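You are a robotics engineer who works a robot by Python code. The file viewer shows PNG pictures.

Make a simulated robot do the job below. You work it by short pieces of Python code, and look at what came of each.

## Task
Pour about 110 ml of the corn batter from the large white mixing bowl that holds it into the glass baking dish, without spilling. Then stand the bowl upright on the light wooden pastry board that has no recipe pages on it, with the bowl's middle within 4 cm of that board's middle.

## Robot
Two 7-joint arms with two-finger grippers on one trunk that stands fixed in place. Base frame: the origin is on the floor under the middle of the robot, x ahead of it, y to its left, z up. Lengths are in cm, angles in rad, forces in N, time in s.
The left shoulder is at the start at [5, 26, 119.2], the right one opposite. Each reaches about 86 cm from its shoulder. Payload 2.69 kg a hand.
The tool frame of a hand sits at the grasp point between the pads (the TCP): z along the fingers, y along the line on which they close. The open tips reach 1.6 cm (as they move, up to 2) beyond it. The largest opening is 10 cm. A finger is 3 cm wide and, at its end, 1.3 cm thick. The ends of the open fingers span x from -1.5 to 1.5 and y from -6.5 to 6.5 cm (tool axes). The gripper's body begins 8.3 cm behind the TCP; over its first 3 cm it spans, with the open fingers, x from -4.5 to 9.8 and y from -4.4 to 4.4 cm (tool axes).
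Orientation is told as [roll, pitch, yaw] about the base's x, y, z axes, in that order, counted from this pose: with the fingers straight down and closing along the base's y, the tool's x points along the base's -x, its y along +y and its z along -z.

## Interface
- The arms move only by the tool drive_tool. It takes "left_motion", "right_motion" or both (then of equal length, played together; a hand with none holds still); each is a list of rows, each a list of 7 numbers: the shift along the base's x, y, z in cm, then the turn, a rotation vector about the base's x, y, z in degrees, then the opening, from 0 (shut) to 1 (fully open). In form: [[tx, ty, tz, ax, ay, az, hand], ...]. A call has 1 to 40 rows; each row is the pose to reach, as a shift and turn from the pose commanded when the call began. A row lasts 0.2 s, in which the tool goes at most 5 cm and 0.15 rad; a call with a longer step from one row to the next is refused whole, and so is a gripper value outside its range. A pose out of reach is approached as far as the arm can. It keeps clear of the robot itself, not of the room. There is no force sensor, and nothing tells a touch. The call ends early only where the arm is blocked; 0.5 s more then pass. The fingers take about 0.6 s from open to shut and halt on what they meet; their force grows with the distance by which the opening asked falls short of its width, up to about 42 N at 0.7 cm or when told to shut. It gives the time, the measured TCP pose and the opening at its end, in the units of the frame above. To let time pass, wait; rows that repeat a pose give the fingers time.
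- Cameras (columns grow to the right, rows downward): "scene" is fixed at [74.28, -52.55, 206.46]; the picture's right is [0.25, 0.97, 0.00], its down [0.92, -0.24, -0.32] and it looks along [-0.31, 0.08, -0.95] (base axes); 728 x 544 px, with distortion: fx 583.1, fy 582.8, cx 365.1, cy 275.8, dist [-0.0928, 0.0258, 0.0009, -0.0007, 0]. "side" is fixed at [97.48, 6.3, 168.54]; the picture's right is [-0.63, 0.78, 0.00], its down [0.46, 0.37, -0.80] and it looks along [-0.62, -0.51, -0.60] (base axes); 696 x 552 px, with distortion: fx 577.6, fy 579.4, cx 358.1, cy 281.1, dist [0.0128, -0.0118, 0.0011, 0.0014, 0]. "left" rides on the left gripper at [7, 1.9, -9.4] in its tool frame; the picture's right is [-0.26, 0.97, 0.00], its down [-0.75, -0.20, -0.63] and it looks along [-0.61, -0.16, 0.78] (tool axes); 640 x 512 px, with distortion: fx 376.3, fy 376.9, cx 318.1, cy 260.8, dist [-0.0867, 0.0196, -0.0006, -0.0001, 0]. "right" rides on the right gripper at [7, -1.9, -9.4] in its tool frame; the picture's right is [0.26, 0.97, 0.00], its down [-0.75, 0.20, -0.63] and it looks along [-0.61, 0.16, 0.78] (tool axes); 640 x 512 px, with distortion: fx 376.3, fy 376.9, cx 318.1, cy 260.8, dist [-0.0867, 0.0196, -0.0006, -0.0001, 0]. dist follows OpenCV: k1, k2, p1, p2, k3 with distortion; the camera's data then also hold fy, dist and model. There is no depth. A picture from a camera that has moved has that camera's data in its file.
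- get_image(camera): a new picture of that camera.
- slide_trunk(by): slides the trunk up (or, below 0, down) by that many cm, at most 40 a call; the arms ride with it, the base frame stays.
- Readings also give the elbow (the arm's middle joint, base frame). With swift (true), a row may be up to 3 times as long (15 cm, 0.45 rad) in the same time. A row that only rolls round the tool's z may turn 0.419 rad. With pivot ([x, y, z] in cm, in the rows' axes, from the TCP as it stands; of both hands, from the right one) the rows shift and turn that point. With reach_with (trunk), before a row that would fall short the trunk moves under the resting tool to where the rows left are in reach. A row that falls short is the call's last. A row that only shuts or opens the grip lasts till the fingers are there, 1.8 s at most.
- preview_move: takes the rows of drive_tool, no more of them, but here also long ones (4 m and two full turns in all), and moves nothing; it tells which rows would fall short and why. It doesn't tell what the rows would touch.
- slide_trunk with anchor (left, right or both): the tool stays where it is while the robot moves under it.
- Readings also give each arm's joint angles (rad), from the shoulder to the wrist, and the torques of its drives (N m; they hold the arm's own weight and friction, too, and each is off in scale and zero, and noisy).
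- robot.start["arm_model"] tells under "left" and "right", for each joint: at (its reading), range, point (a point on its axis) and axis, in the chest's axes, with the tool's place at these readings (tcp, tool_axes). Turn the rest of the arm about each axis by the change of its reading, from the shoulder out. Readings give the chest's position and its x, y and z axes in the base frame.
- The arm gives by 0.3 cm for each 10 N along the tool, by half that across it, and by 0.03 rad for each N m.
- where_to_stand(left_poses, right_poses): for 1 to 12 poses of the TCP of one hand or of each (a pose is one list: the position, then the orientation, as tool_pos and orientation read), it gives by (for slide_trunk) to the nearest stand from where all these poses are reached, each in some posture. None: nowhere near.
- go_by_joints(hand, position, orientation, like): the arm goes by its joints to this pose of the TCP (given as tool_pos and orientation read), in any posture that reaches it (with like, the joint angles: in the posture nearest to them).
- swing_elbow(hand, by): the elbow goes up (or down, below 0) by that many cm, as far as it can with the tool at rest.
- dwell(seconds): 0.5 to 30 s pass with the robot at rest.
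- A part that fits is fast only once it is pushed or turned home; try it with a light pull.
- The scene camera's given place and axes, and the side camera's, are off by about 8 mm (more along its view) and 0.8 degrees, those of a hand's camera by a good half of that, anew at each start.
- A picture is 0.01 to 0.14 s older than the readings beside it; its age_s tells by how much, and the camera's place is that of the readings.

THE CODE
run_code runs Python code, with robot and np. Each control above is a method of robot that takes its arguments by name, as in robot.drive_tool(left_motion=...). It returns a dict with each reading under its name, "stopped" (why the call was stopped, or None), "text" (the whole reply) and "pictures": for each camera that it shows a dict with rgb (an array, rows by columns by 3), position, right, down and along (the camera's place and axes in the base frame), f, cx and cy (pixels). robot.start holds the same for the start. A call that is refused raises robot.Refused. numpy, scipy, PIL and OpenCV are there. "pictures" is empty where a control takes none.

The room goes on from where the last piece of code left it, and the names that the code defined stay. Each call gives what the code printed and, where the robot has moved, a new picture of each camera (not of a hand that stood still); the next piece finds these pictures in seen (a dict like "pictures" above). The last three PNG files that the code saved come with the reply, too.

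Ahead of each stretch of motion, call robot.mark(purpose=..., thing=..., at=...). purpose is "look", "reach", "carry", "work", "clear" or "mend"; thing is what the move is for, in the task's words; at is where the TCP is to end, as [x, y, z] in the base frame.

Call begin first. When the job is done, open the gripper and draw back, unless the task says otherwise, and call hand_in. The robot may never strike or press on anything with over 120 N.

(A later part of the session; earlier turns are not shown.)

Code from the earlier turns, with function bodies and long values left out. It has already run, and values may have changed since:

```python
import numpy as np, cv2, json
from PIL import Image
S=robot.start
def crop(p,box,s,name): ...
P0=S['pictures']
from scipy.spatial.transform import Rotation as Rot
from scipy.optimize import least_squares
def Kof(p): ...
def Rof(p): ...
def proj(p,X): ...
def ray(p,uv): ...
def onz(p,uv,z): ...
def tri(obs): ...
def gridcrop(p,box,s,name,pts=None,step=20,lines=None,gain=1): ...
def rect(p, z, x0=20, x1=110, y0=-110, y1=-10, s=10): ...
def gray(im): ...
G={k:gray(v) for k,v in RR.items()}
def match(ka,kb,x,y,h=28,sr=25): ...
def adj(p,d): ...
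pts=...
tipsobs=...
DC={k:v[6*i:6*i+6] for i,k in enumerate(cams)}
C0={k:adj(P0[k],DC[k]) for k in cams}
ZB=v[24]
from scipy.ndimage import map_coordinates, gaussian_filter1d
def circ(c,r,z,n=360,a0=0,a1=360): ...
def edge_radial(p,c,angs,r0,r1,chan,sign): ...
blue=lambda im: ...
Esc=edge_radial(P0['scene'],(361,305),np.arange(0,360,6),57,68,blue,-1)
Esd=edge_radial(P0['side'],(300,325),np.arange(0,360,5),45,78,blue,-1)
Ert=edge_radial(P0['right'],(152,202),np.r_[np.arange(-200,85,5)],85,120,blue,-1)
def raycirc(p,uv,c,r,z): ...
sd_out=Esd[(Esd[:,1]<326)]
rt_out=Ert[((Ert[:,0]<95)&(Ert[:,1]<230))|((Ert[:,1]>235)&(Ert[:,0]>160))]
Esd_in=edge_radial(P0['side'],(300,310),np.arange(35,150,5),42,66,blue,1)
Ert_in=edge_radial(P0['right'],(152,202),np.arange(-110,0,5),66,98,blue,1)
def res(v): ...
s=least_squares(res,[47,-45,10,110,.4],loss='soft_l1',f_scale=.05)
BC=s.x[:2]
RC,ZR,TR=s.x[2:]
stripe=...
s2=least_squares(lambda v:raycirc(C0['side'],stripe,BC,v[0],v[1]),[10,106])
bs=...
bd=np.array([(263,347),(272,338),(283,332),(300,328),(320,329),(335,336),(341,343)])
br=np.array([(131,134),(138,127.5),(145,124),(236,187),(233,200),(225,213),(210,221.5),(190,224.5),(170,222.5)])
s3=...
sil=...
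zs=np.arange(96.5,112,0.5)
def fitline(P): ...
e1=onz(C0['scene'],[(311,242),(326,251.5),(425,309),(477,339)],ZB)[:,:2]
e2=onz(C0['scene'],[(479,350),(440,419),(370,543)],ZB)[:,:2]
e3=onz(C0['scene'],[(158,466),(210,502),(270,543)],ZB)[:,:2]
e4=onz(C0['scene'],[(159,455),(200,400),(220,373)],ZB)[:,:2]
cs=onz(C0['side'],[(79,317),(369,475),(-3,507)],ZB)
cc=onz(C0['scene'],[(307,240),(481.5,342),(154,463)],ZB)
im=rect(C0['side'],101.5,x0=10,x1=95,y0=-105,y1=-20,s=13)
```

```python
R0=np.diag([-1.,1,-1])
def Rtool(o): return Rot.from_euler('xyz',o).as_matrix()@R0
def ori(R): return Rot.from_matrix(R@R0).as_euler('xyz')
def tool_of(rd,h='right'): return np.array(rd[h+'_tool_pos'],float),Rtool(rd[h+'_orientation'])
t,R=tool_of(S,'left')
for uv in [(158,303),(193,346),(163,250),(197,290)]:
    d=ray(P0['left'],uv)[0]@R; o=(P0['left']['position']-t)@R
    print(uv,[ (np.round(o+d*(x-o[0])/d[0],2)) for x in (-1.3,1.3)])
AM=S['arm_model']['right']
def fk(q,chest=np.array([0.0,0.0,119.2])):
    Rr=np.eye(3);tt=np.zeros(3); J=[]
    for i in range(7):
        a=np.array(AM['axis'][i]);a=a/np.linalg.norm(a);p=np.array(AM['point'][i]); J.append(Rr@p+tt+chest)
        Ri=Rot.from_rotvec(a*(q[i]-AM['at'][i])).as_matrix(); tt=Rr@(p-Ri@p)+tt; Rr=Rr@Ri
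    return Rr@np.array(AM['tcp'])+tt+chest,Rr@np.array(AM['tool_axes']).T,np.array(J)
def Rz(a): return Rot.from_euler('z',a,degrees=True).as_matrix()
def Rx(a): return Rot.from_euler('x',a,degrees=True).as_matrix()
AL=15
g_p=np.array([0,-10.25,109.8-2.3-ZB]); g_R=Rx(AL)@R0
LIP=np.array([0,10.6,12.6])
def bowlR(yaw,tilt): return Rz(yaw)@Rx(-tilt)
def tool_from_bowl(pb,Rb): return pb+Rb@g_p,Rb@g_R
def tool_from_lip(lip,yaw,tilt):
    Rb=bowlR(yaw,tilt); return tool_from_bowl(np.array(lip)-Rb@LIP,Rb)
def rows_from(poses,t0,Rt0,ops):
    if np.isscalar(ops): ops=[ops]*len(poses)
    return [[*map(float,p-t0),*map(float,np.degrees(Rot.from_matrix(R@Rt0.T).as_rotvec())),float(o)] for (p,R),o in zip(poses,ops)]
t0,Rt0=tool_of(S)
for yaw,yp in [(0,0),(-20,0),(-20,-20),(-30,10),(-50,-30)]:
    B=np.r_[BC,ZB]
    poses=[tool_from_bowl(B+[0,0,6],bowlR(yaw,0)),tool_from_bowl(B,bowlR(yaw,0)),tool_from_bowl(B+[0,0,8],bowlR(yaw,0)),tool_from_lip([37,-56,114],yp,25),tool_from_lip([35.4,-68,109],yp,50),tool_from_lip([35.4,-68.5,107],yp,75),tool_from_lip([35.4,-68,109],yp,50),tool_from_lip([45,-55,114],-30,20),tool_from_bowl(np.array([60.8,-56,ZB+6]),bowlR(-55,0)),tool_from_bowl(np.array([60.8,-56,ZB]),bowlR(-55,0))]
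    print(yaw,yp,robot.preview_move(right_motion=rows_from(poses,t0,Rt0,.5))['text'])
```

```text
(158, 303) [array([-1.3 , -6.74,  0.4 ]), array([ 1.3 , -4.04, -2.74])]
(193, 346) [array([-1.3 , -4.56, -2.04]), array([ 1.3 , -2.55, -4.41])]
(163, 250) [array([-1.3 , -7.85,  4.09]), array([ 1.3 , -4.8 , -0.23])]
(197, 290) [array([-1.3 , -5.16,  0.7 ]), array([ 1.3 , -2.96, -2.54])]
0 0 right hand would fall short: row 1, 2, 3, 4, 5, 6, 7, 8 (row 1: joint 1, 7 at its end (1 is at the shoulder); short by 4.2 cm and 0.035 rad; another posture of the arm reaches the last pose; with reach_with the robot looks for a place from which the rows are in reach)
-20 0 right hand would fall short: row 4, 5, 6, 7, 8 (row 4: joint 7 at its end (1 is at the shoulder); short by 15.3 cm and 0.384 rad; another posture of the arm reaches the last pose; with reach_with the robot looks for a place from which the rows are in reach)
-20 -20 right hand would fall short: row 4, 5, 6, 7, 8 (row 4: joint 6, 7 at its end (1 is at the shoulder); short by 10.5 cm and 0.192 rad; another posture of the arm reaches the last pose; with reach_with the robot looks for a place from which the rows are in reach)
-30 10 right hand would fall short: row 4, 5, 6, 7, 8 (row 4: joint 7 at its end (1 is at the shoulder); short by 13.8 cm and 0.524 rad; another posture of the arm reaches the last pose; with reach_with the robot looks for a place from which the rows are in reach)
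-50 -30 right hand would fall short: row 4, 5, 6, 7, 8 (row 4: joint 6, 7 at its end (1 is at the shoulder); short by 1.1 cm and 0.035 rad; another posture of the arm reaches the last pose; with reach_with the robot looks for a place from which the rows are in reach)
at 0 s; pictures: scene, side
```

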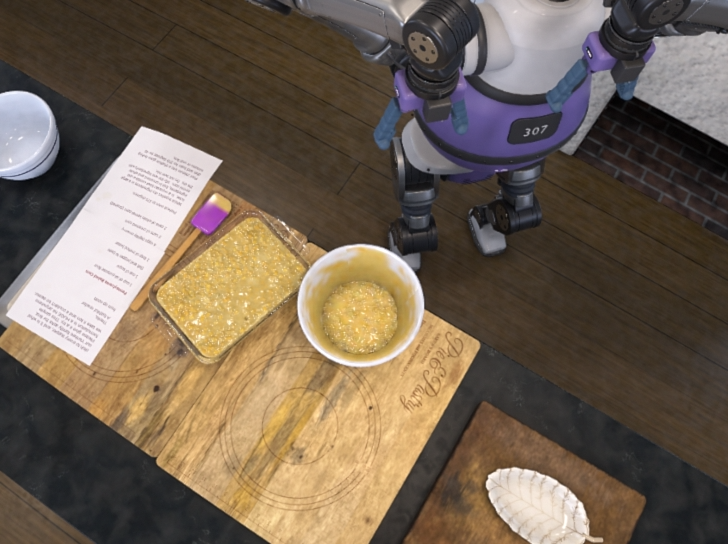

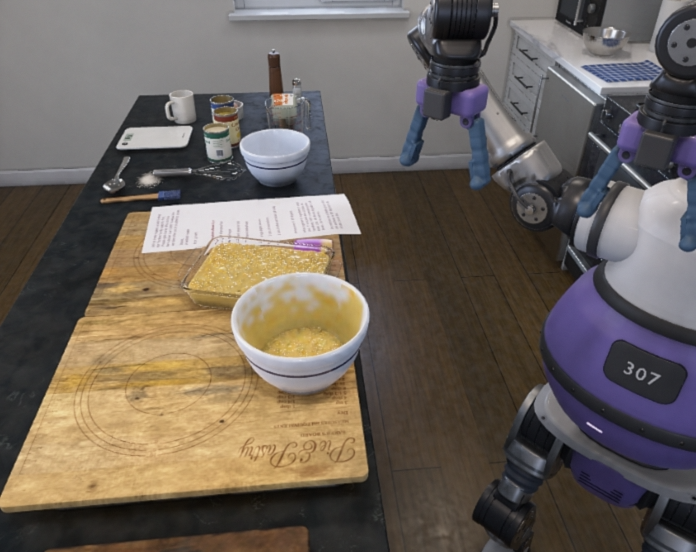

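```python
AX=np.array(AM['axis']);AX/=np.linalg.norm(AX,axis=1,keepdims=True);PT=np.array(AM['point']);QA=np.array(AM['at']);RNG=np.array(AM['range']);TCP0=np.array(AM['tcp']);TA=np.array(AM['tool_axes']).T
def rod(a,th):
    K=np.array([[0,-a[2],a[1]],[a[2],0,-a[0]],[-a[1],a[0],0]]); return np.eye(3)+np.sin(th)*K+(1-np.cos(th))*K@K
def fkJ(q,cz=119.2):
    ch=np.array([0,0,cz]);Rr=np.eye(3);tt=np.zeros(3);Pj=[];Aj=[]
    for i in range(7):
        Pj.append(Rr@PT[i]+tt+ch);Aj.append(Rr@AX[i]);Ri=rod(AX[i],q[i]-QA[i]);tt=Rr@(PT[i]-Ri@PT[i])+tt;Rr=Rr@Ri
    p=Rr@TCP0+tt+ch;Pj=np.array(Pj);Aj=np.array(Aj)
    return p,Rr@TA,np.vstack([np.cross(Aj,p-Pj).T,Aj.T*30]),Pj
def ik(q,p,R,cz=119.2,it=30,k=0.03):
    q=q.copy()
    for n in range(it):
        a,Ra,J,Pj=fkJ(q,cz); e=np.r_[p-a,30*cv2.Rodrigues(R@Ra.T)[0].ravel()]
        Ji=J.T@np.linalg.inv(J@J.T+0.5*np.eye(6))
        g=0.02*(1/np.maximum(q-RNG[:,0],.02)**2-1/np.maximum(RNG[:,1]-q,.02)**2)
        N=np.eye(7)-np.linalg.pinv(J)@J; dn=N@g; dn*=min(1,k/(np.abs(dn).max()+1e-9))
        dq=Ji@e; dq*=min(1,.3/(np.abs(dq).max()+1e-9))
        q=np.clip(q+dq+(dn if n<it-4 else 0),RNG[:,0],RNG[:,1])
    a,Ra,J,Pj=fkJ(q,cz); return q,np.linalg.norm(np.r_[p-a,30*cv2.Rodrigues(R@Ra.T)[0].ravel()]),Pj
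def interp(poses,dp=3,da=6):
    out=[]
    for (p0,Ra),(p1,Rb) in zip(poses[:-1],poses[1:]):
        rv=Rot.from_matrix(Rb@Ra.T).as_rotvec(); n=int(max(np.linalg.norm(p1-p0)/dp,np.degrees(np.linalg.norm(rv))/da,1)+.999)
        out+=[(p0+(p1-p0)*i/n,Rot.from_rotvec(rv*i/n).as_matrix()@Ra,i==n) for i in range(1,n+1)]
    return out
def track(q,poses,cz=119.2,verbose=False):
    worst=9;err=0
    for p,R,key in interp(poses,5,9):
        q,e,Pj=ik(q,p,R,cz,it=12); m=np.minimum(q-RNG[:,0],RNG[:,1]-q); worst=min(worst,m.min()); err=max(err,e)
        if key and verbose: print(np.round(p),np.round(q,2),round(e,2),'elbow',np.round(Pj[3]),'wrist',np.round(Pj[5]))
    return worst,err
q0=np.array(S['right_joint angles'])
def plan(yaw,yp,yf=-60):
    B=np.r_[BC,ZB]; u=Rz(yp)@[0,1,0]; D=np.array([35.4,-68.2,0])
    return [(t0,Rt0),tool_from_bowl(B+[0,0,6],bowlR(yaw,0)),tool_from_bowl(B,bowlR(yaw,0)),tool_from_bowl(B+[0,0,8],bowlR(yaw,0)),tool_from_lip(D+10*u+[2,0,114],yp,25),tool_from_lip(D+[0,0,109],yp,50),tool_from_lip(D+[0,0,107],yp,75),tool_from_lip(D+[0,0,109],yp,50),tool_from_lip([45,-55,114],(yp+yf)/2,20),tool_from_bowl(np.array([60.8,-56,ZB+6]),bowlR(yf,0)),tool_from_bowl(np.array([60.8,-56,ZB]),bowlR(yf,0))]
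for yaw,yp in [(-30,0),(-50,-30),(-60,-60)]:
    print(yaw,yp,track(q0,plan(yaw,yp),verbose=True))
```

```text
[ 42. -55. 114.] [-0.08  1.88  0.18  1.52 -1.04  1.54 -2.61] 0.0 elbow [  8. -57. 129.] wrist [ 40. -59. 133.]
[ 42. -55. 108.] [-0.09  1.77  0.12  1.58 -1.14  1.46 -2.59] 0.0 elbow [  8. -58. 126.] wrist [ 40. -59. 127.]
[ 42. -55. 116.] [-0.09  1.91  0.22  1.49 -1.02  1.58 -2.61] 0.0 elbow [  8. -57. 130.] wrist [ 40. -59. 135.]
[ 37. -78. 121.] [-0.53  1.97  0.66  0.72 -1.56  1.79 -3.  ] 23.18 elbow [ 13. -56. 131.] wrist [ 37. -74. 141.]
[ 35. -83. 123.] [-0.1   2.1  -0.08  1.02 -1.56  1.39 -3.  ] 19.06 elbow [  9. -55. 135.] wrist [ 35. -72. 140.]
[ 35. -76. 127.] [-0.01  2.52 -0.48  1.63 -1.71  1.09 -3.  ] 0.54 elbow [  7. -46. 146.] wrist [ 35. -58. 137.]
[ 35. -83. 123.] [-0.1   2.1  -0.08  1.02 -1.56  1.39 -3.  ] 19.07 elbow [  9. -55. 135.] wrist [ 35. -72. 140.]
[ 35. -73. 119.] [-0.2   1.85  0.44  1.06 -1.53  1.91 -3.  ] 1.48 elbow [  9. -57. 129.] wrist [ 36. -71. 139.]
[ 52. -61. 114.] [-0.63  2.1   0.44  1.04 -0.89  1.39 -2.37] 0.0 elbow [ 17. -54. 132.] wrist [ 47. -64. 133.]
[ 52. -61. 108.] [-0.69  2.06  0.39  1.11 -0.89  1.25 -2.37] 0.0 elbow [ 17. -55. 131.] wrist [ 47. -64. 127.]
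-30 0 (np.float64(0.0), np.float64(23.17659720333383))
[ 40. -52. 114.] [ 0.31  1.91 -0.18  1.75 -1.08  1.44 -2.17] 0.0 elbow [  4. -57. 130.] wrist [ 35. -56. 133.]
[ 40. -52. 108.] [ 0.4   1.85 -0.38  1.81 -1.17  1.33 -2.16] 0.0 elbow [  3. -58. 128.] wrist [ 35. -56. 127.]
[ 40. -52. 116.] [ 0.28  1.92 -0.11  1.72 -1.06  1.48 -2.16] 0.0 elbow [  4. -57. 130.] wrist [ 35. -56. 135.]
[ 32. -77. 121.] [-0.19  1.92  0.35  0.92 -1.56  1.89 -3.  ] 5.93 elbow [  9. -57. 130.] wrist [ 34. -74. 141.]
[ 28. -81. 123.] [ 0.    2.15 -0.24  1.1  -1.56  1.63 -3.  ] 5.35 elbow [  7. -54. 137.] wrist [ 34. -71. 140.]
[ 32. -75. 127.] [-0.14  2.34 -0.21  1.42 -1.75  1.7  -2.84] 0.0 elbow [ 10. -50. 141.] wrist [ 40. -59. 137.]
[ 28. -81. 123.] [ 0.    2.15 -0.24  1.1  -1.57  1.63 -3.  ] 5.35 elbow [  7. -54. 137.] wrist [ 34. -71. 140.]
[ 31. -69. 119.] [ 0.25  2.1  -0.31  1.32 -1.15  1.71 -2.74] 0.0 elbow [  3. -55. 135.] wrist [ 32. -68. 139.]
[ 52. -61. 114.] [-0.63  2.11  0.42  1.04 -0.87  1.38 -2.37] 0.0 elbow [ 17. -54. 132.] wrist [ 47. -64. 133.]
[ 52. -61. 108.] [-0.69  2.06  0.39  1.11 -0.88  1.25 -2.37] 0.0 elbow [ 17. -55. 131.] wrist [ 47. -64. 127.]
-50 -30 (np.float64(0.0), np.float64(6.094985664074327))
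[ 38. -51. 114.] [ 0.42  1.93 -0.27  1.85 -1.11  1.4  -1.93] 0.0 elbow [  2. -57. 130.] wrist [ 34. -53. 133.]
[ 38. -51. 108.] [ 0.5   1.88 -0.47  1.91 -1.21  1.28 -1.92] 0.0 elbow [  2. -58. 128.] wrist [ 34. -53. 127.]
[ 38. -51. 116.] [ 0.4   1.93 -0.19  1.82 -1.1   1.46 -1.92] 0.0 elbow [  2. -57. 130.] wrist [ 34. -53. 135.]
[ 29. -73. 121.] [ 0.07  2.18 -0.34  1.13 -1.07  1.71 -2.66] 0.0 elbow [  6. -53. 138.] wrist [ 32. -71. 141.]
[ 22. -76. 123.] [ 0.01  2.31 -0.48  1.2  -1.28  1.77 -2.72] 0.0 elbow [  7. -51. 141.] wrist [ 32. -70. 140.]
[ 29. -72. 127.] [-0.41  2.46 -0.3   1.15 -1.36  1.92 -2.66] 0.0 elbow [ 17. -47. 142.] wrist [ 44. -63. 137.]
[ 22. -76. 123.] [ 0.01  2.31 -0.48  1.2  -1.28  1.77 -2.72] 0.0 elbow [  7. -51. 141.] wrist [ 32. -70. 140.]
[ 27. -65. 119.] [ 0.42  2.2  -0.48  1.54 -1.07  1.67 -2.4 ] 0.0 elbow [ -1. -53. 137.] wrist [ 29. -64. 139.]
[ 52. -61. 114.] [-0.63  2.11  0.42  1.04 -0.87  1.38 -2.37] 0.0 elbow [ 17. -54. 132.] wrist [ 47. -64. 133.]
[ 52. -61. 108.] [-0.69  2.06  0.39  1.11 -0.88  1.25 -2.37] 0.0 elbow [ 17. -55. 131.] wrist [ 47. -64. 127.]
-60 -60 (np.float64(0.09126002502419528), np.float64(5.366361957754636e-13))
at 0 s; pictures: none, as the robot has not moved
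```

```python
g_p=np.array([0,-10.25,109.8-2.1-ZB])
for yaw,yp in [(-58,-58),(-55,-50),(-62,-65)]:
    print(yaw,yp,robot.preview_move(right_motion=rows_from(plan(yaw,yp,-58)[1:],t0,Rt0,.5))['text'])
    for cz in (119.2,125): print(cz,track(q0,plan(yaw,yp,-58),cz))
track(q0,plan(-58,-58,-58),125,True)
```

```text
-58 -58 every row is in reach
119.2 (np.float64(0.10141407824793136), np.float64(5.086215585428499e-13))
125 (np.float64(0.14836576370237364), np.float64(4.079282716249771e-13))
-55 -50 every row is in reach
119.2 (np.float64(0.1313964302087669), np.float64(4.035888993890126e-13))
125 (np.float64(0.19416965400912667), np.float64(4.144358903038689e-13))
-62 -65 every row is in reach
119.2 (np.float64(0.06154056914954653), np.float64(6.937259107765483e-13))
125 (np.float64(0.1220027698022581), np.float64(4.866180340735663e-13))
[ 39. -51. 114.] [ 0.48  1.88 -0.44  1.89 -1.19  1.29 -1.97] 0.0 elbow [  2. -58. 134.] wrist [ 34. -54. 134.]
[ 39. -51. 108.] [ 0.49  1.84 -0.61  1.92 -1.28  1.16 -1.96] 0.0 elbow [  3. -58. 133.] wrist [ 34. -54. 128.]
[ 39. -51. 116.] [ 0.51  1.86 -0.4   1.87 -1.2   1.38 -1.95] 0.0 elbow [  2. -58. 133.] wrist [ 34. -54. 136.]
[ 29. -73. 121.] [ 0.14  2.09 -0.39  1.23 -1.17  1.64 -2.62] 0.0 elbow [  5. -55. 141.] wrist [ 32. -72. 141.]
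[ 23. -76. 124.] [ 0.04  2.23 -0.51  1.3  -1.34  1.69 -2.65] 0.0 elbow [  6. -53. 145.] wrist [ 33. -70. 140.]
[ 29. -72. 127.] [-0.43  2.39 -0.27  1.26 -1.4   1.86 -2.54] 0.0 elbow [ 17. -49. 146.] wrist [ 44. -63. 137.]
[ 23. -76. 124.] [ 0.04  2.23 -0.51  1.3  -1.34  1.69 -2.65] 0.0 elbow [  6. -53. 145.] wrist [ 33. -70. 140.]
[ 28. -66. 119.] [ 0.48  2.12 -0.59  1.61 -1.15  1.58 -2.39] 0.0 elbow [ -1. -55. 140.] wrist [ 29. -65. 140.]
[ 52. -61. 114.] [-0.71  2.08  0.4   1.08 -0.86  1.27 -2.43] 0.0 elbow [ 17. -54. 137.] wrist [ 48. -64. 134.]
[ 52. -61. 108.] [-0.79  2.07  0.34  1.11 -0.81  1.13 -2.46] 0.0 elbow [ 18. -55. 135.] wrist [ 48. -64. 128.]
at 0 s; pictures: scene, side
```

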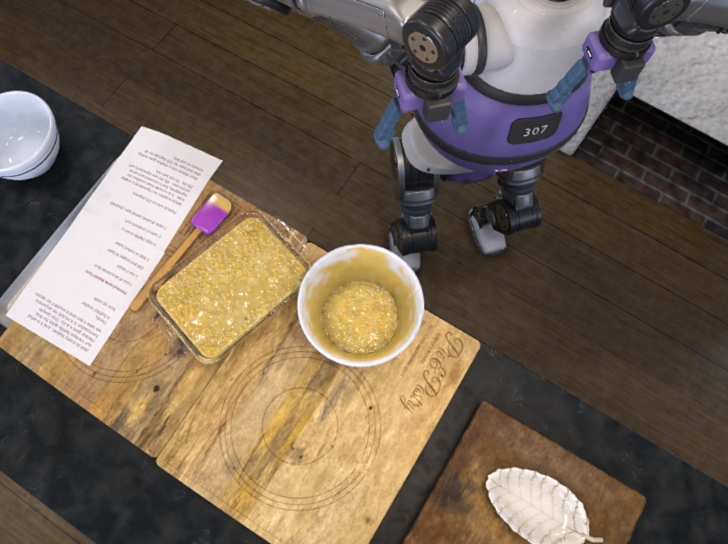

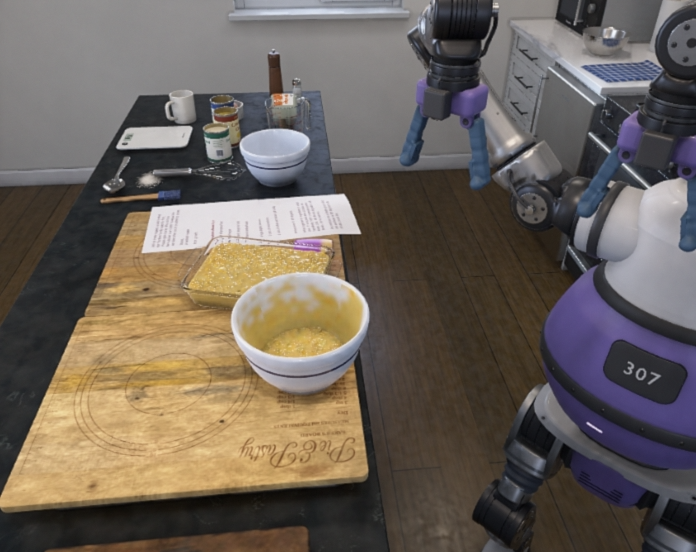

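```python
def avg(cam,n=4):
    ps=[robot.get_image(camera=cam)['pictures'][cam] for i in range(n)]
    p=dict(ps[-1]); p['rgb']=np.mean([q['rgb'] for q in ps],0).round().astype(np.uint8); return p
def smooth(n):
    s=np.arange(1,n+1)/n; return s*s*(3-2*s)
def blend(A,B,s):
    rv=Rot.from_matrix(B[1]@A[1].T).as_rotvec(); return A[0]+(B[0]-A[0])*s,Rot.from_rotvec(rv*s).as_matrix()@A[1]
CMD=(t0.copy(),Rt0.copy())
def go(poses,ops):
    global CMD,last
    r=robot.drive_tool(right_motion=rows_from(poses,CMD[0],CMD[1],ops)); last=r
    if r['stopped']: print('STOPPED',r['stopped'])
    CMD=poses[-1]; t,R=tool_of(r)
    print(r['text']); print('err',np.round(t-CMD[0],2),np.round(np.degrees(Rot.from_matrix(R@CMD[1].T).as_rotvec()),2))
    return r
YAW=-52
GP=tool_from_bowl(np.r_[BC,ZB],bowlR(YAW,0))
PRE=(GP[0]-7*GP[1][:,2],GP[1])
print(GP[0],PRE[0])
robot.mark(purpose='reach',thing='large white mixing bowl',at=[float(a) for a in GP[0]])
ss=smooth(13)
poses=[]
for s_ in ss:
    p,R=blend(CMD,PRE,s_); p=p+np.array([0,0,3.0])*np.sin(np.pi*s_)*s_; poses.append((p,R))
r1=go(poses,list(1-0.5*ss))
```

```text
[ 39.29060719 -52.02250447 107.7       ] [ 37.86294186 -53.13791888 114.46148078]
time: 3.0
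left_tool_pos: [30.27, -5.59, 134.01]
left_orientation: [0.001, 0.001, -0.001]
left_finger_gap: 10.02
left_joint angles: [2.342, -0.002, -1.328, 1.318, -0.833, 1.916, -1.588]
left_joint torques: [11.77, 4.91, 4.44, -4.16, 0.1, 0.14, -0.11]
left_elbow: [28.42, 24.04, 142.45]
right_tool_pos: [37.98, -53.24, 114.47]
right_orientation: [0.261, -0.003, -0.91]
right_finger_gap: 5.02
right_joint angles: [0.606, 1.77, -0.293, 1.756, -1.213, 1.623, -2.08]
right_joint torques: [3.69, 12.95, 10.82, -1.28, 0.12, -0.2, -0.01]
right_elbow: [3.05, -58.43, 124.76]
right joints allow a turn about the tool's z of: [5.585, -0.873]
trunk travel left (down, up): [-25.0, 7.3]
chest position: [0.04, 0.02, 119.04]
chest axes: [[1.0, 0.0, -0.0001], [0.0, 1.0, 0.0002], [0.0001, -0.0002, 1.0]]
err [ 0.12 -0.1   0.01] [-0.16 -0.07 -0.14]
at 3 s; pictures: scene, right, side
```

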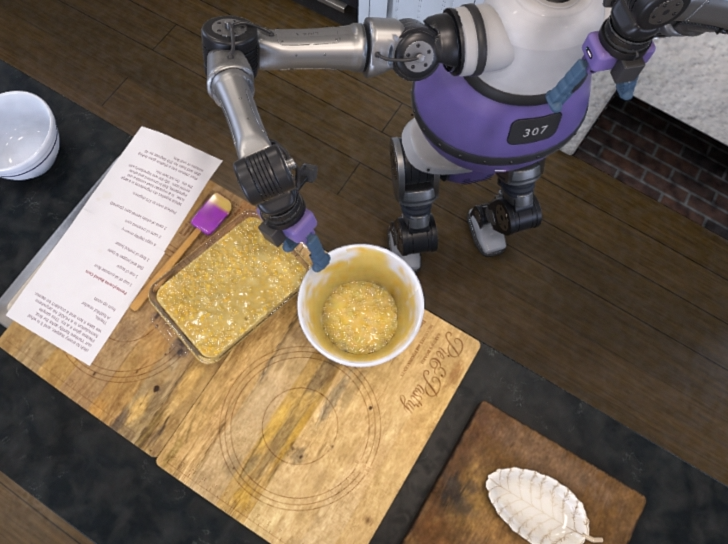

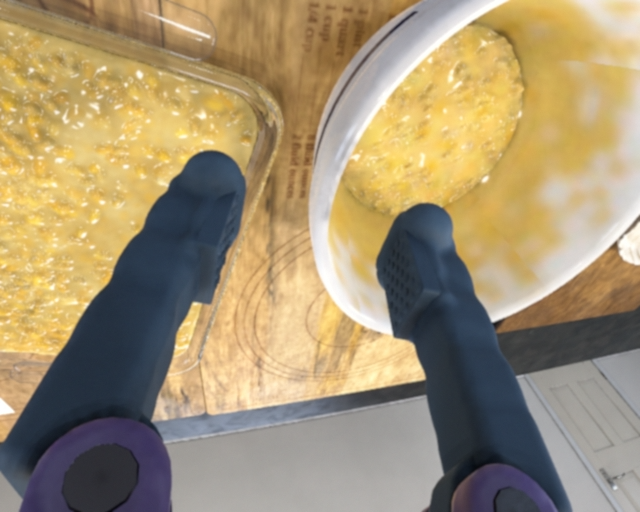

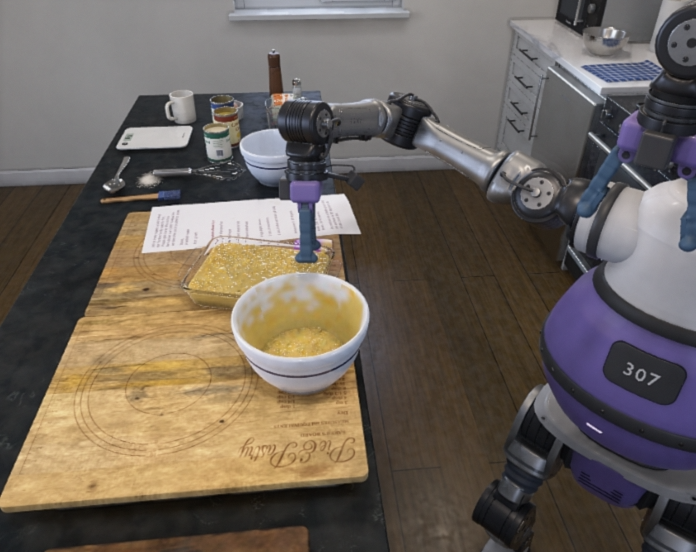

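```python
P1={k:avg(k) for k in ['scene','side','right']}
def adjc(p,d):
    # correction in camera axes
    q=dict(p); R=Rof(p); q['position']=np.array(p['position'])+d[:3]@R
    q['right'],q['down'],q['along']=Rot.from_rotvec(d[3:]).as_matrix().T@R; return q
Rr0=Rof(P0['right']); dR=np.r_[Rr0@DC['right'][:3],Rr0@DC['right'][3:]]
print(np.abs(Rof(adjc(P0['right'],dR))-Rof(C0['right'])).max())
for nm,d in [('a.png',dR),('b.png',0*dR)]:
    c=adjc(P1['right'],d)
    gridcrop(c,(240,0,640,400),3,nm,lines=[proj(c,circ(BC,RC-TR,ZR+.1)),proj(c,circ(BC,RC+TR,ZR)),proj(c,circ(BC,7.13,100.18)),proj(c,circ(BC,10.12,105.46,a0=120,a1=230))])
a=rect(adjc(P1['right'],dR),ZB,x0=20,x1=85,y0=-95,y1=-30,s=10);b=rect(C0['scene'],ZB,x0=20,x1=85,y0=-95,y1=-30,s=10)
Image.fromarray(np.hstack([a,b])).save('c.png')
```

```text
5.551115123125783e-16
at 3 s; pictures: a.png, b.png, c.png
```

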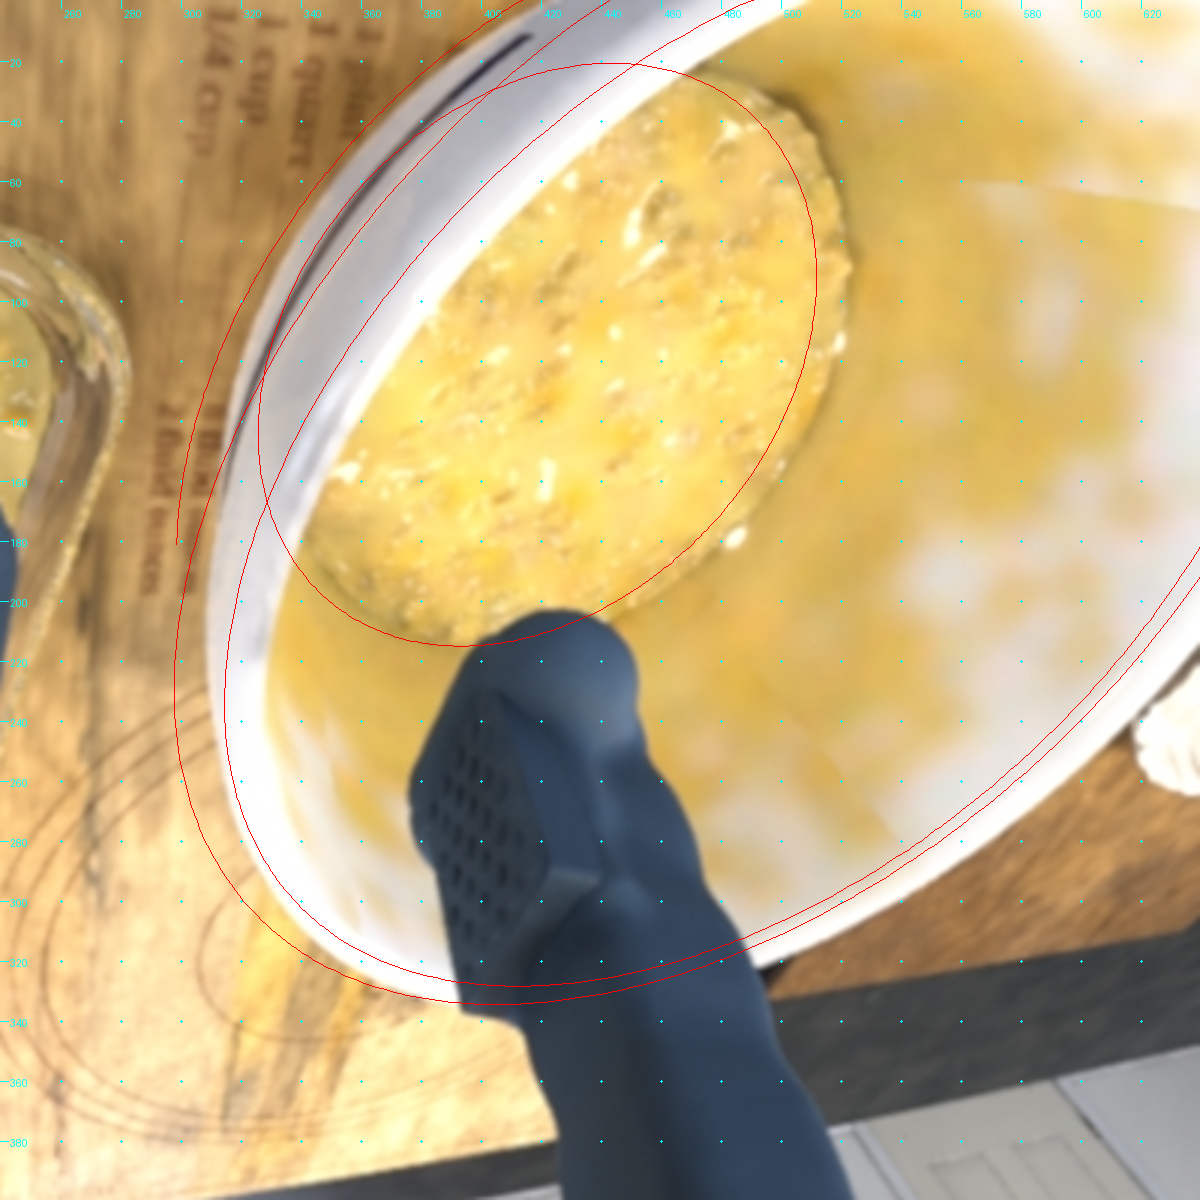

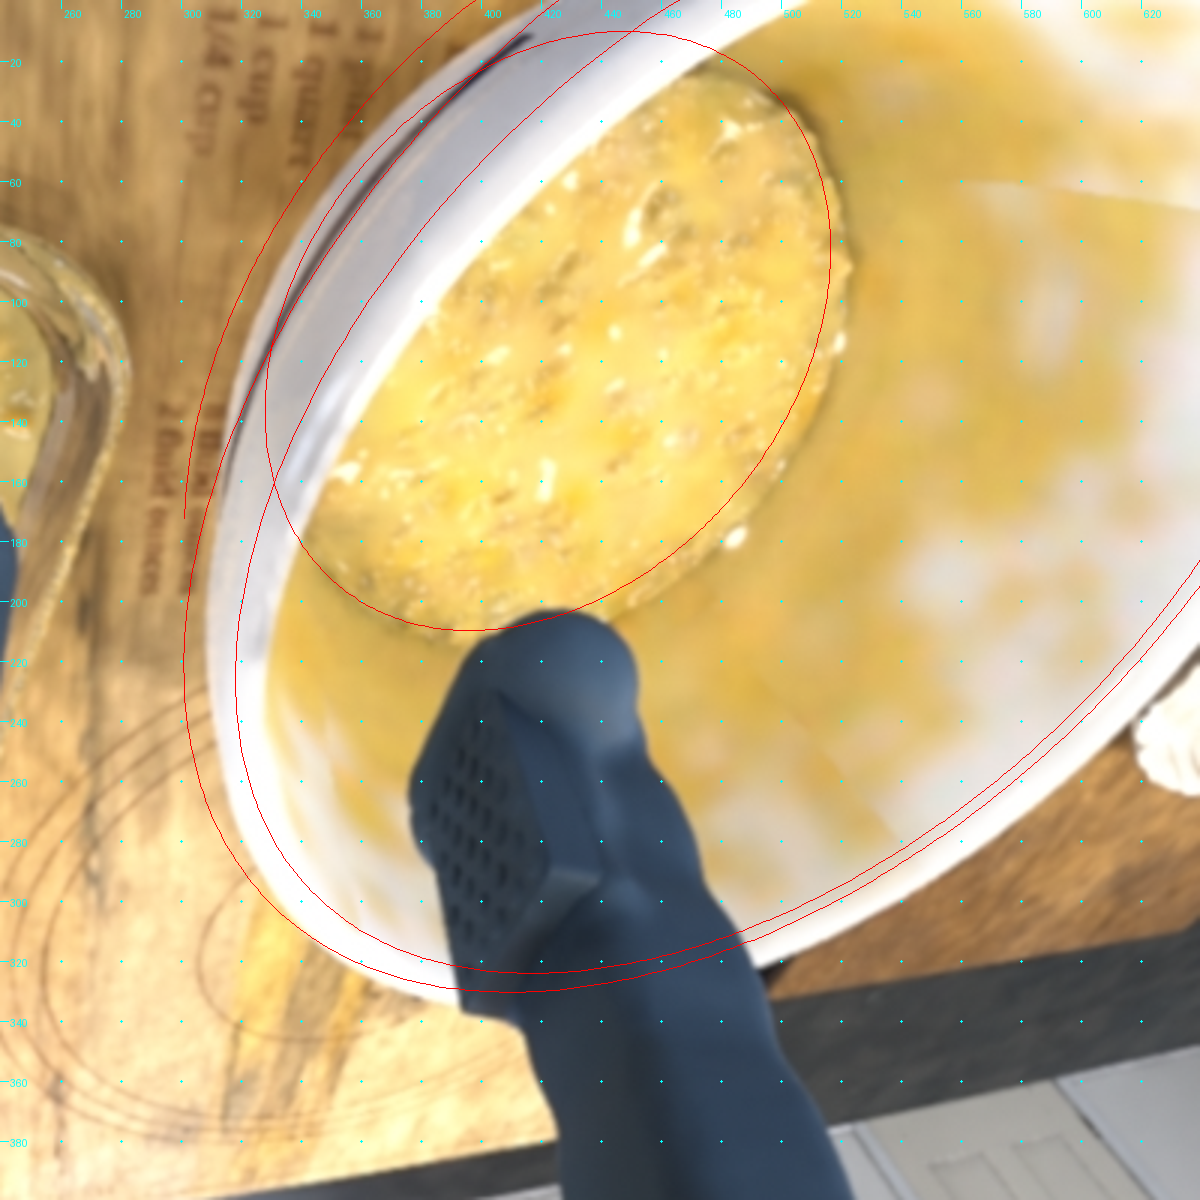

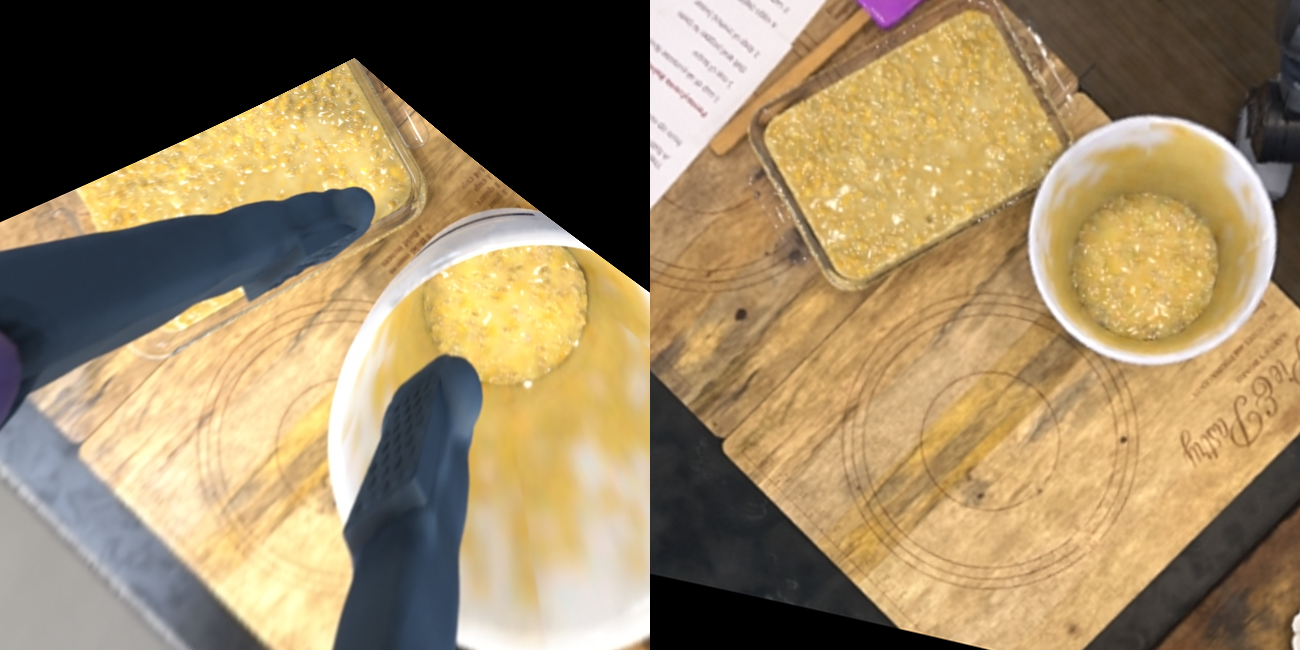

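```python
c1=adjc(P1['right'],dR)
def rectG(p,z): return gray(rect(p,z,s=10))
G['s0']=rectG(C0['scene'],ZB); G['r1']=rectG(c1,ZB); G['r0']=rectG(C0['right'],ZB); G['d0']=rectG(C0['side'],ZB); G['l0']=rectG(C0['left'],ZB)
newpts=[]
for x,y in [(53,-64),(55,-69),(58,-72),(61,-74.5),(65,-74),(59,-66),(51,-67),(63,-85),(60,-82),(69,-73),(73,-69),(59,-79),(65,-68)]:
    v_,a,b=match('s0','r1',x,y,h=20,sr=15); v2,a2,b2=match('s0','d0',x,y,h=20,sr=15); print(x,y,np.round([v_,a-x,b-y,v2,a2-x,b2-y],2))
    if v_>0.8: newpts.append(({'scene':proj(C0['scene'],[x,y,ZB])[0],'side':proj(C0['side'],[a2,b2,ZB])[0],'r1':proj(c1,[a,b,ZB])[0]},1,0.7))
for x,y in [(36.5,-49),(35,-51),(37,-47.5)]:
    v_,a,b=match('r0','r1',x,y,h=12,sr=15); print(x,y,np.round([v_,a-x,b-y],2))
def edge_model(p,X,chan,sign,w=8):
    # search along image normal of the projected curve X; sign=+1: chan rises along left normal
    uv=proj(p,X); T=np.gradient(uv,axis=0); N=np.c_[T[:,1],-T[:,0]]; N/=np.linalg.norm(N,axis=1,keepdims=True)
    cen=uv.mean(0); 
    im=chan(p['rgb'].astype(float)); out=[]
    for u,n in zip(uv,N):
        r=np.arange(-w,w,0.1); g=gaussian_filter1d(map_coordinates(im,[u[1]+r*n[1],u[0]+r*n[0]],order=1,mode='nearest'),7,order=1)*sign
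        out.append(u+r[np.argmax(g)]*n)
    return np.array(out)
Er1_in=edge_radial(P1['right'],(450,180),np.arange(-190,-78,4),85,185,blue,1)
Er1_outA=edge_radial(P1['right'],(450,180),np.arange(115,165,4),138,175,blue,-1)
Er1_outB=edge_radial(P1['right'],(450,180),np.arange(12,70,4),140,195,blue,-1)
gridcrop(P1['right'],(290,0,640,360),3.4,'a.png',pts=np.r_[Er1_in,Er1_outA,Er1_outB])
gridcrop(P1['right'],(150,130,500,400),3.6,'b.png',step=10)
gridcrop(P0['right'],(60,120,560,400),2.6,'c.png')
```

```text
53 -64 [0.99 0.67 0.48 0.99 0.01 0.02]
55 -69 [0.98 0.66 0.47 0.96 0.   0.  ]
58 -72 [ 0.98  0.69  0.5   0.95 -0.01 -0.  ]
61 -74.5 [ 0.98  0.69  0.51  0.98 -0.02 -0.01]
65 -74 [ 0.93  0.66  0.55  0.96 -0.03 -0.  ]
59 -66 [ 0.98  0.71  0.52  0.98 -0.01 -0.01]
51 -67 [0.93 0.67 0.47 0.97 0.   0.01]
63 -85 [ 0.96  0.59  0.59  0.96 -0.06  0.04]
60 -82 [ 0.95  0.66  0.48  0.95 -0.06  0.02]
69 -73 [ 0.94  0.64  0.58  0.97 -0.05 -0.02]
73 -69 [ 0.93  0.64  0.61  0.98 -0.05 -0.01]
59 -79 [ 0.98  0.67  0.49  0.97 -0.02 -0.01]
65 -68 [ 0.98  0.71  0.54  0.99 -0.03 -0.02]
36.5 -49 [ 0.64  1.29 -0.11]
35 -51 [0.23 0.58 0.58]
37 -47.5 [ 0.59  1.15 -0.02]
at 3 s; pictures: a.png, b.png, c.png
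```

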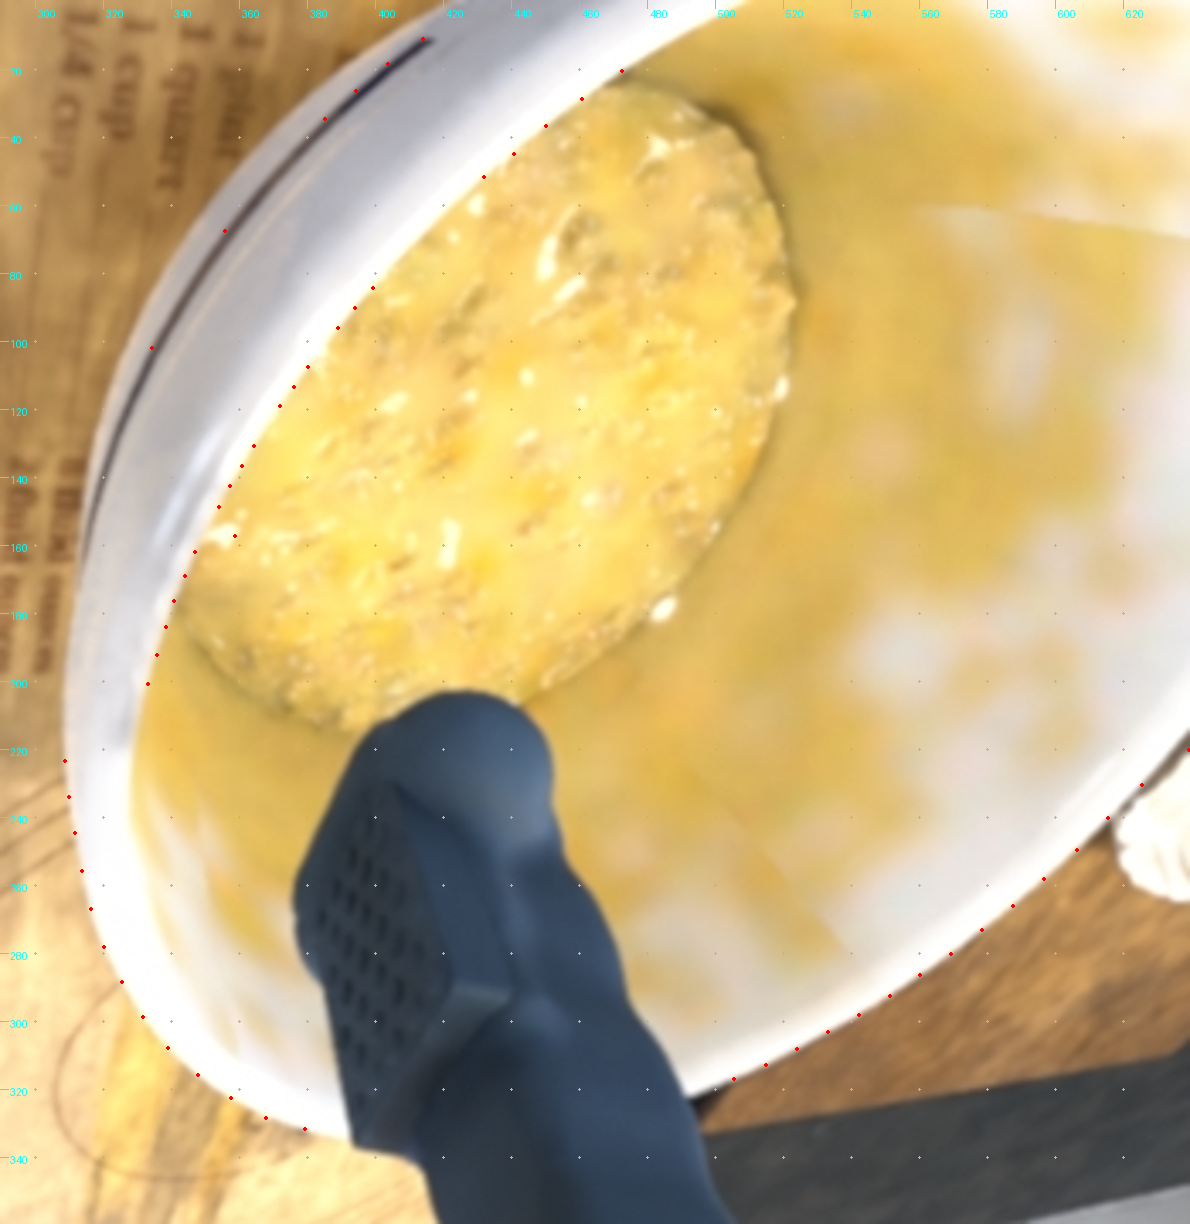

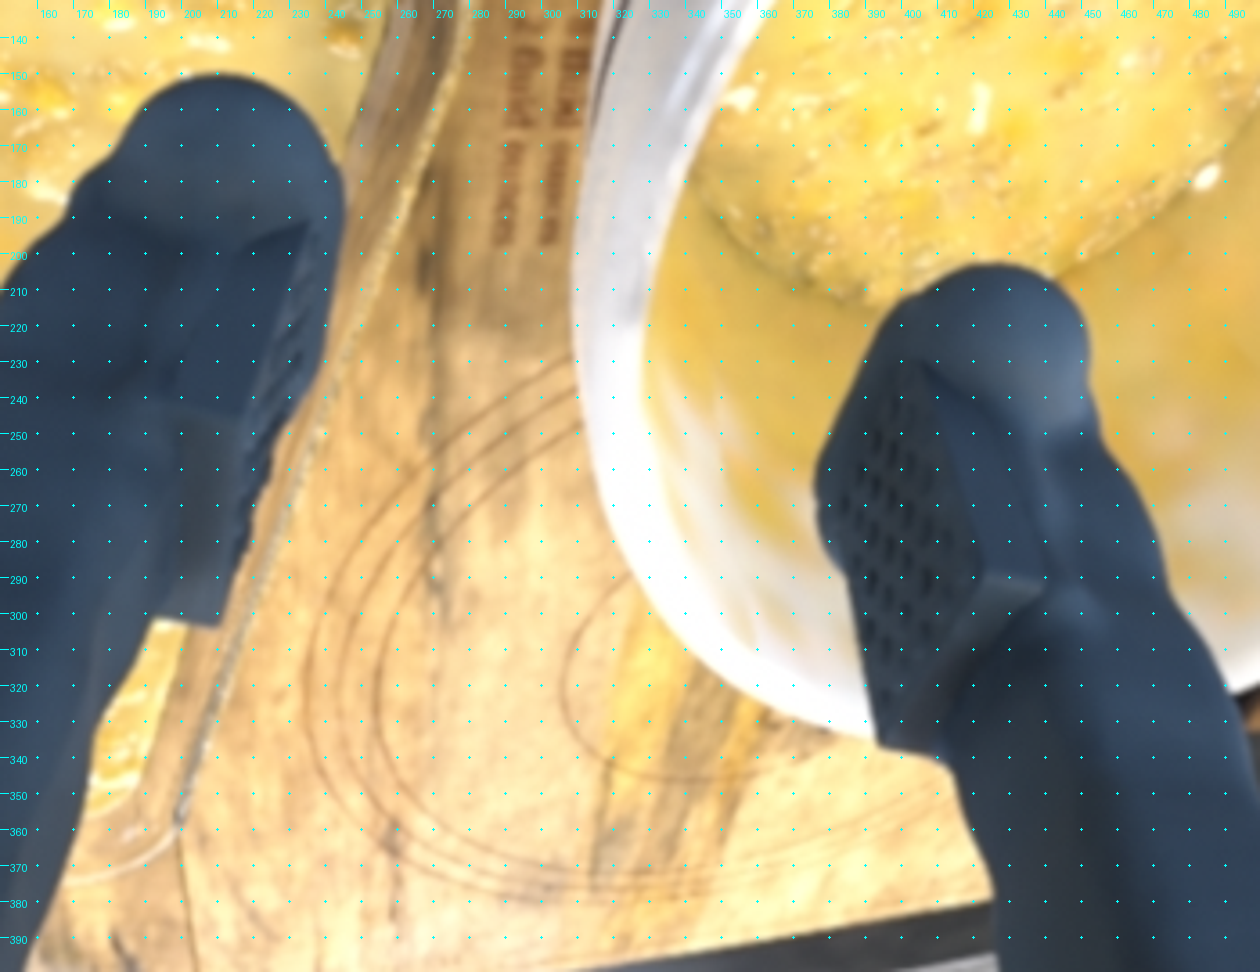

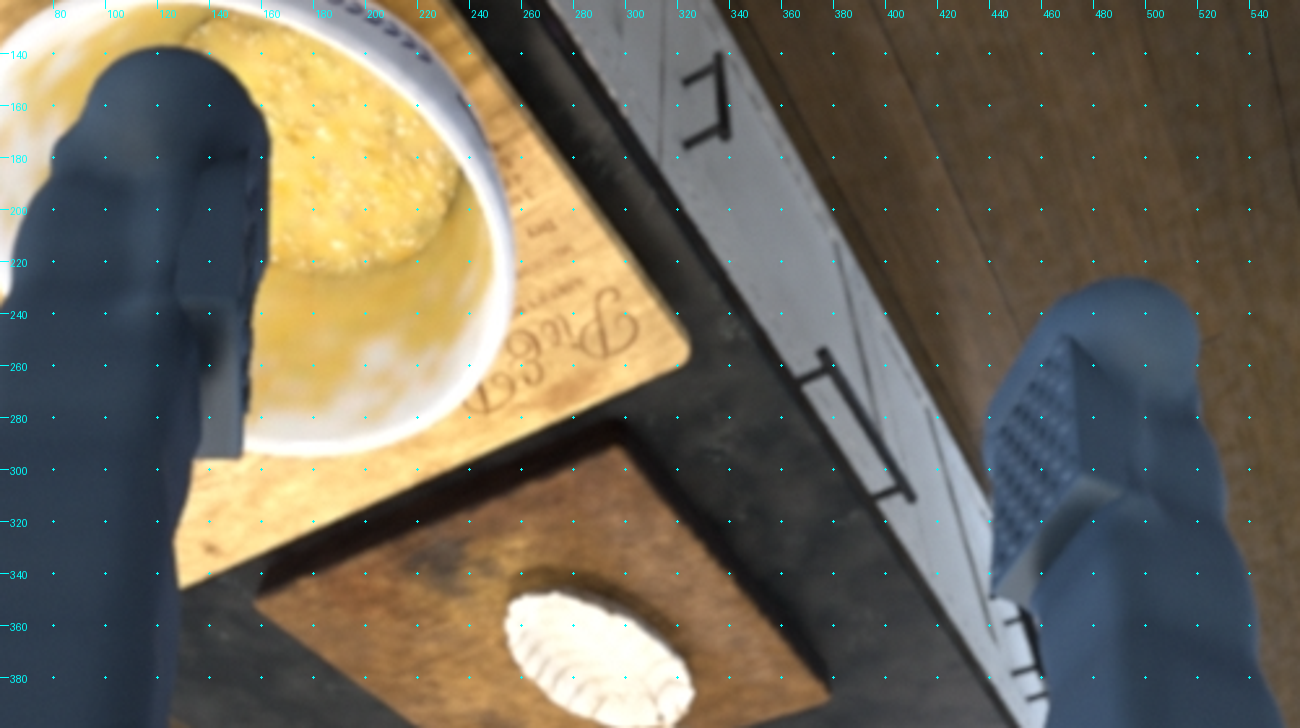

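```python
Er1_in=np.array([q for q in Er1_in if (q[0]-300)*1.0+ (q[1]) >150 and not (q[1]<75 and q[0]<425) and not (abs(q[0]-335)<3 and abs(q[1]-102)<3) and not (abs(q[0]-359)<2 and abs(q[1]-157)<2)]); print(len(Er1_in))
Er1_out=np.r_[Er1_outA,Er1_outB[1:]]
allpts=pts+newpts
padobs=[('right',0,[(151,235),(152.5,295.5),(475,303),(441,348.5)]),('r1',1,[(216.5,245),(210.5,303.5),(423.5,289),(394,337)]),('left',0,[(158,303),(193,346.5),None,None])]
TL={'right':tool_of(S),'left':tool_of(S,'left'),'r1':tool_of(r1)}
def camsof(v):
    C={'scene':adjc(P0['scene'],v[0:6]),'side':adjc(P0['side'],v[6:12]),'right':adjc(P0['right'],v[12:18]),'left':adjc(P0['left'],v[18:24])}
    Cr=dict(C); Cr['r1']=adjc(P1['right'],v[12:18]); C['r1']=adjc(Cr['r1'],v[24:30]); C['right']=adjc(C['right'],v[30:36]); return C,Cr
C_,_=camsof(np.zeros(36))
X0=np.array([tri([(C_[k],np.array(u)) for k,u in o.items()])[0] for o,_,_ in allpts])
tipsobs1={'scene':(320.5,265.5)}
def res(v):
    C,Cr=camsof(v); zb,ty,tz=v[36:39]; c=v[39:41];rr,z,t=v[41:44]; w=v[44]; yz=v[45:49].reshape(2,2); X=v[49:].reshape(-1,3); r=[]
    for i,(sp,sa) in enumerate([(0.6,.55),(0.6,.55),(.3,.35),(.3,.35),(.07,.12),(.07,.12)]):
        r+=list(v[6*i:6*i+3]/sp)+list(v[6*i+3:6*i+6]/np.radians(sa))
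    for (o,pl,sg),x in zip(allpts,X):
        for k,uv in o.items(): r+=list((proj(C[k],x)[0]-uv)/sg)
        if pl: r.append((x[2]-zb)/0.03)
    r+=list(np.r_[raycirc(C['scene'],Esc,c,rr,z)-t,raycirc(C['side'],sd_out,c,rr,z)-t,raycirc(C['right'],rt_out,c,rr,z)-t,raycirc(C['side'],Esd_in,c,rr,z)+t,raycirc(C['right'],Ert_in,c,rr,z)+t,raycirc(C['r1'],Er1_out,c,rr,z)-t,raycirc(C['r1'],Er1_in,c,rr,z)+t]/0.1)
    for h,s,o in tipsobs:
        x=np.array(S[h+'_tool_pos'])+[0,s*ty,-tz]
        for k,uv in o.items(): r+=list((proj(C[k],x)[0]-uv)/1.5)
    for k,j,uvs in padobs:
        for uv,(sx,sy) in zip(uvs,[(1,-1),(-1,-1),(1,1),(-1,1)]):
            if uv: r+=list((proj(Cr[k],TL[k][0]+TL[k][1]@[sx*w,sy*yz[j,0],yz[j,1]])[0]-uv)/1.2)
    r+=[(ty-5.8)/.3,(tz-0.8)/.4]
    return np.array(r)
sol=least_squares(res,np.r_[np.zeros(36),97,5.9,1,BC,RC,ZR,TR,1,4.3,-2,2.2,-2,X0.ravel()],loss='soft_l1',max_nfev=40)
v=sol.x; print(sol.cost,len(sol.fun)); print(np.round(v[:36].reshape(6,6)*[1,1,1,57.3,57.3,57.3],2)); print(np.round(v[36:49],2)); print(np.round(sol.fun[-38:],1))
cov=np.linalg.inv(sol.jac.T@sol.jac); print(np.sqrt(np.diag(cov))[36:49].round(2))
```

```text
21
47.803148084605084 511
[[-0.18 -0.07 -0.56 -0.26  0.39 -1.25]
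 [-0.08 -0.05 -0.07  0.09  0.19 -0.32]
 [ 0.04 -0.47 -0.32 -0.17 -0.28 -0.08]
 [ 0.02 -0.57 -0.25 -0.   -0.24  0.  ]
 [-0.5   0.02 -0.02 -0.07 -0.21  0.02]
 [ 0.14 -0.04  0.01  0.04  0.05  0.01]]
[ 97.     5.96   0.94  47.5  -45.86  10.66 109.29   0.39   1.11   4.73
  -1.59   2.93  -1.41]
[ 0.1 -1.2  1.1  0.1 -0.8 -0.9  0.9  0.3 -0.5 -0.8 -0.1  0.4  0.1 -1.
 -0.3  0.4  0.9  0.3  0.9 -0.1  7.2 -0.1  6.5 -0.1 -1.2  0.8 -1.4 -0.
 -1.4 -0.6 -1.1 -0.2  0.3 -0.8 -0.1  0.9  0.5  0.3]
[0.38 0.09 0.28 0.19 0.15 0.04 0.34 0.02 0.03 0.12 0.36 0.08 0.36]
at 3 s; pictures: none, as the robot has not moved
```

```python
pad_save=padobs
padobs=[]
def res2(v): return np.r_[res(v),(v[44:49]-[1.1,4.7,-1.6,2.9,-1.4])]
sol2=least_squares(res2,sol.x,loss='soft_l1',max_nfev=30); v2=sol2.x
print(sol2.cost); print(np.round(v2[:36].reshape(6,6)*[1,1,1,57.3,57.3,57.3],2)); print(np.round(v2[36:49],2))
for vv in (np.zeros(49),v,v2):
    C,Cr=camsof(vv)
    for k,uvs in [('right',[(151,235),(152.5,295.5),(475,303),(441,348.5),(472,249)]),('r1',[(216.5,245),(210.5,303.5),(423.5,289),(394,337),(405.5,230),(236,191)])]:
        t,R=TL[k]; out=[]
        for uv,sx in zip(uvs,[1,-1,1,-1,1,1]):
            d=ray(Cr[k],uv)[0]@R; o=(Cr[k]['position']-t)@R; out.append(np.round(o+d*(sx*1.1-o[0])/d[0],2)[1:].tolist())
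        print(k,out)
```

```text
24.5023486623122
[[-0.29 -0.13 -0.26 -0.31  0.66 -1.57]
 [ 0.29 -0.15  0.08  0.13 -0.02 -0.46]
 [ 0.1  -0.18 -0.29 -0.32 -0.06 -0.24]
 [-0.16 -0.18 -0.33 -0.08  0.08 -0.08]
 [-0.06 -0.01 -0.03  0.   -0.06  0.01]
 [ 0.07  0.01  0.02 -0.03  0.05 -0.04]]
[ 97.71   5.92   0.77  47.75 -45.51  10.58 109.83   0.38   1.1    4.7
  -1.6    2.9   -1.4 ]
right [[-4.38, -2.24], [-4.43, -2.1], [4.04, -2.34], [4.19, -2.16], [4.91, 0.36]]
r1 [[-2.67, -2.04], [-2.66, -1.91], [2.74, -2.1], [2.84, -1.93], [2.77, 0.65], [-2.65, 0.66]]
right [[-4.77, -1.58], [-4.76, -1.61], [4.42, -1.66], [4.42, -1.66], [5.34, 1.26]]
r1 [[-2.91, -1.35], [-2.89, -1.41], [2.99, -1.42], [2.97, -1.42], [2.99, 1.56], [-2.91, 1.57]]
right [[-4.49, -2.05], [-4.5, -2.0], [4.38, -2.1], [4.45, -2.03], [5.27, 0.72]]
r1 [[-2.7, -1.83], [-2.67, -1.81], [2.99, -1.87], [3.03, -1.81], [3.0, 1.0], [-2.69, 0.98]]
at 3 s; pictures: none, as the robot has not moved
```

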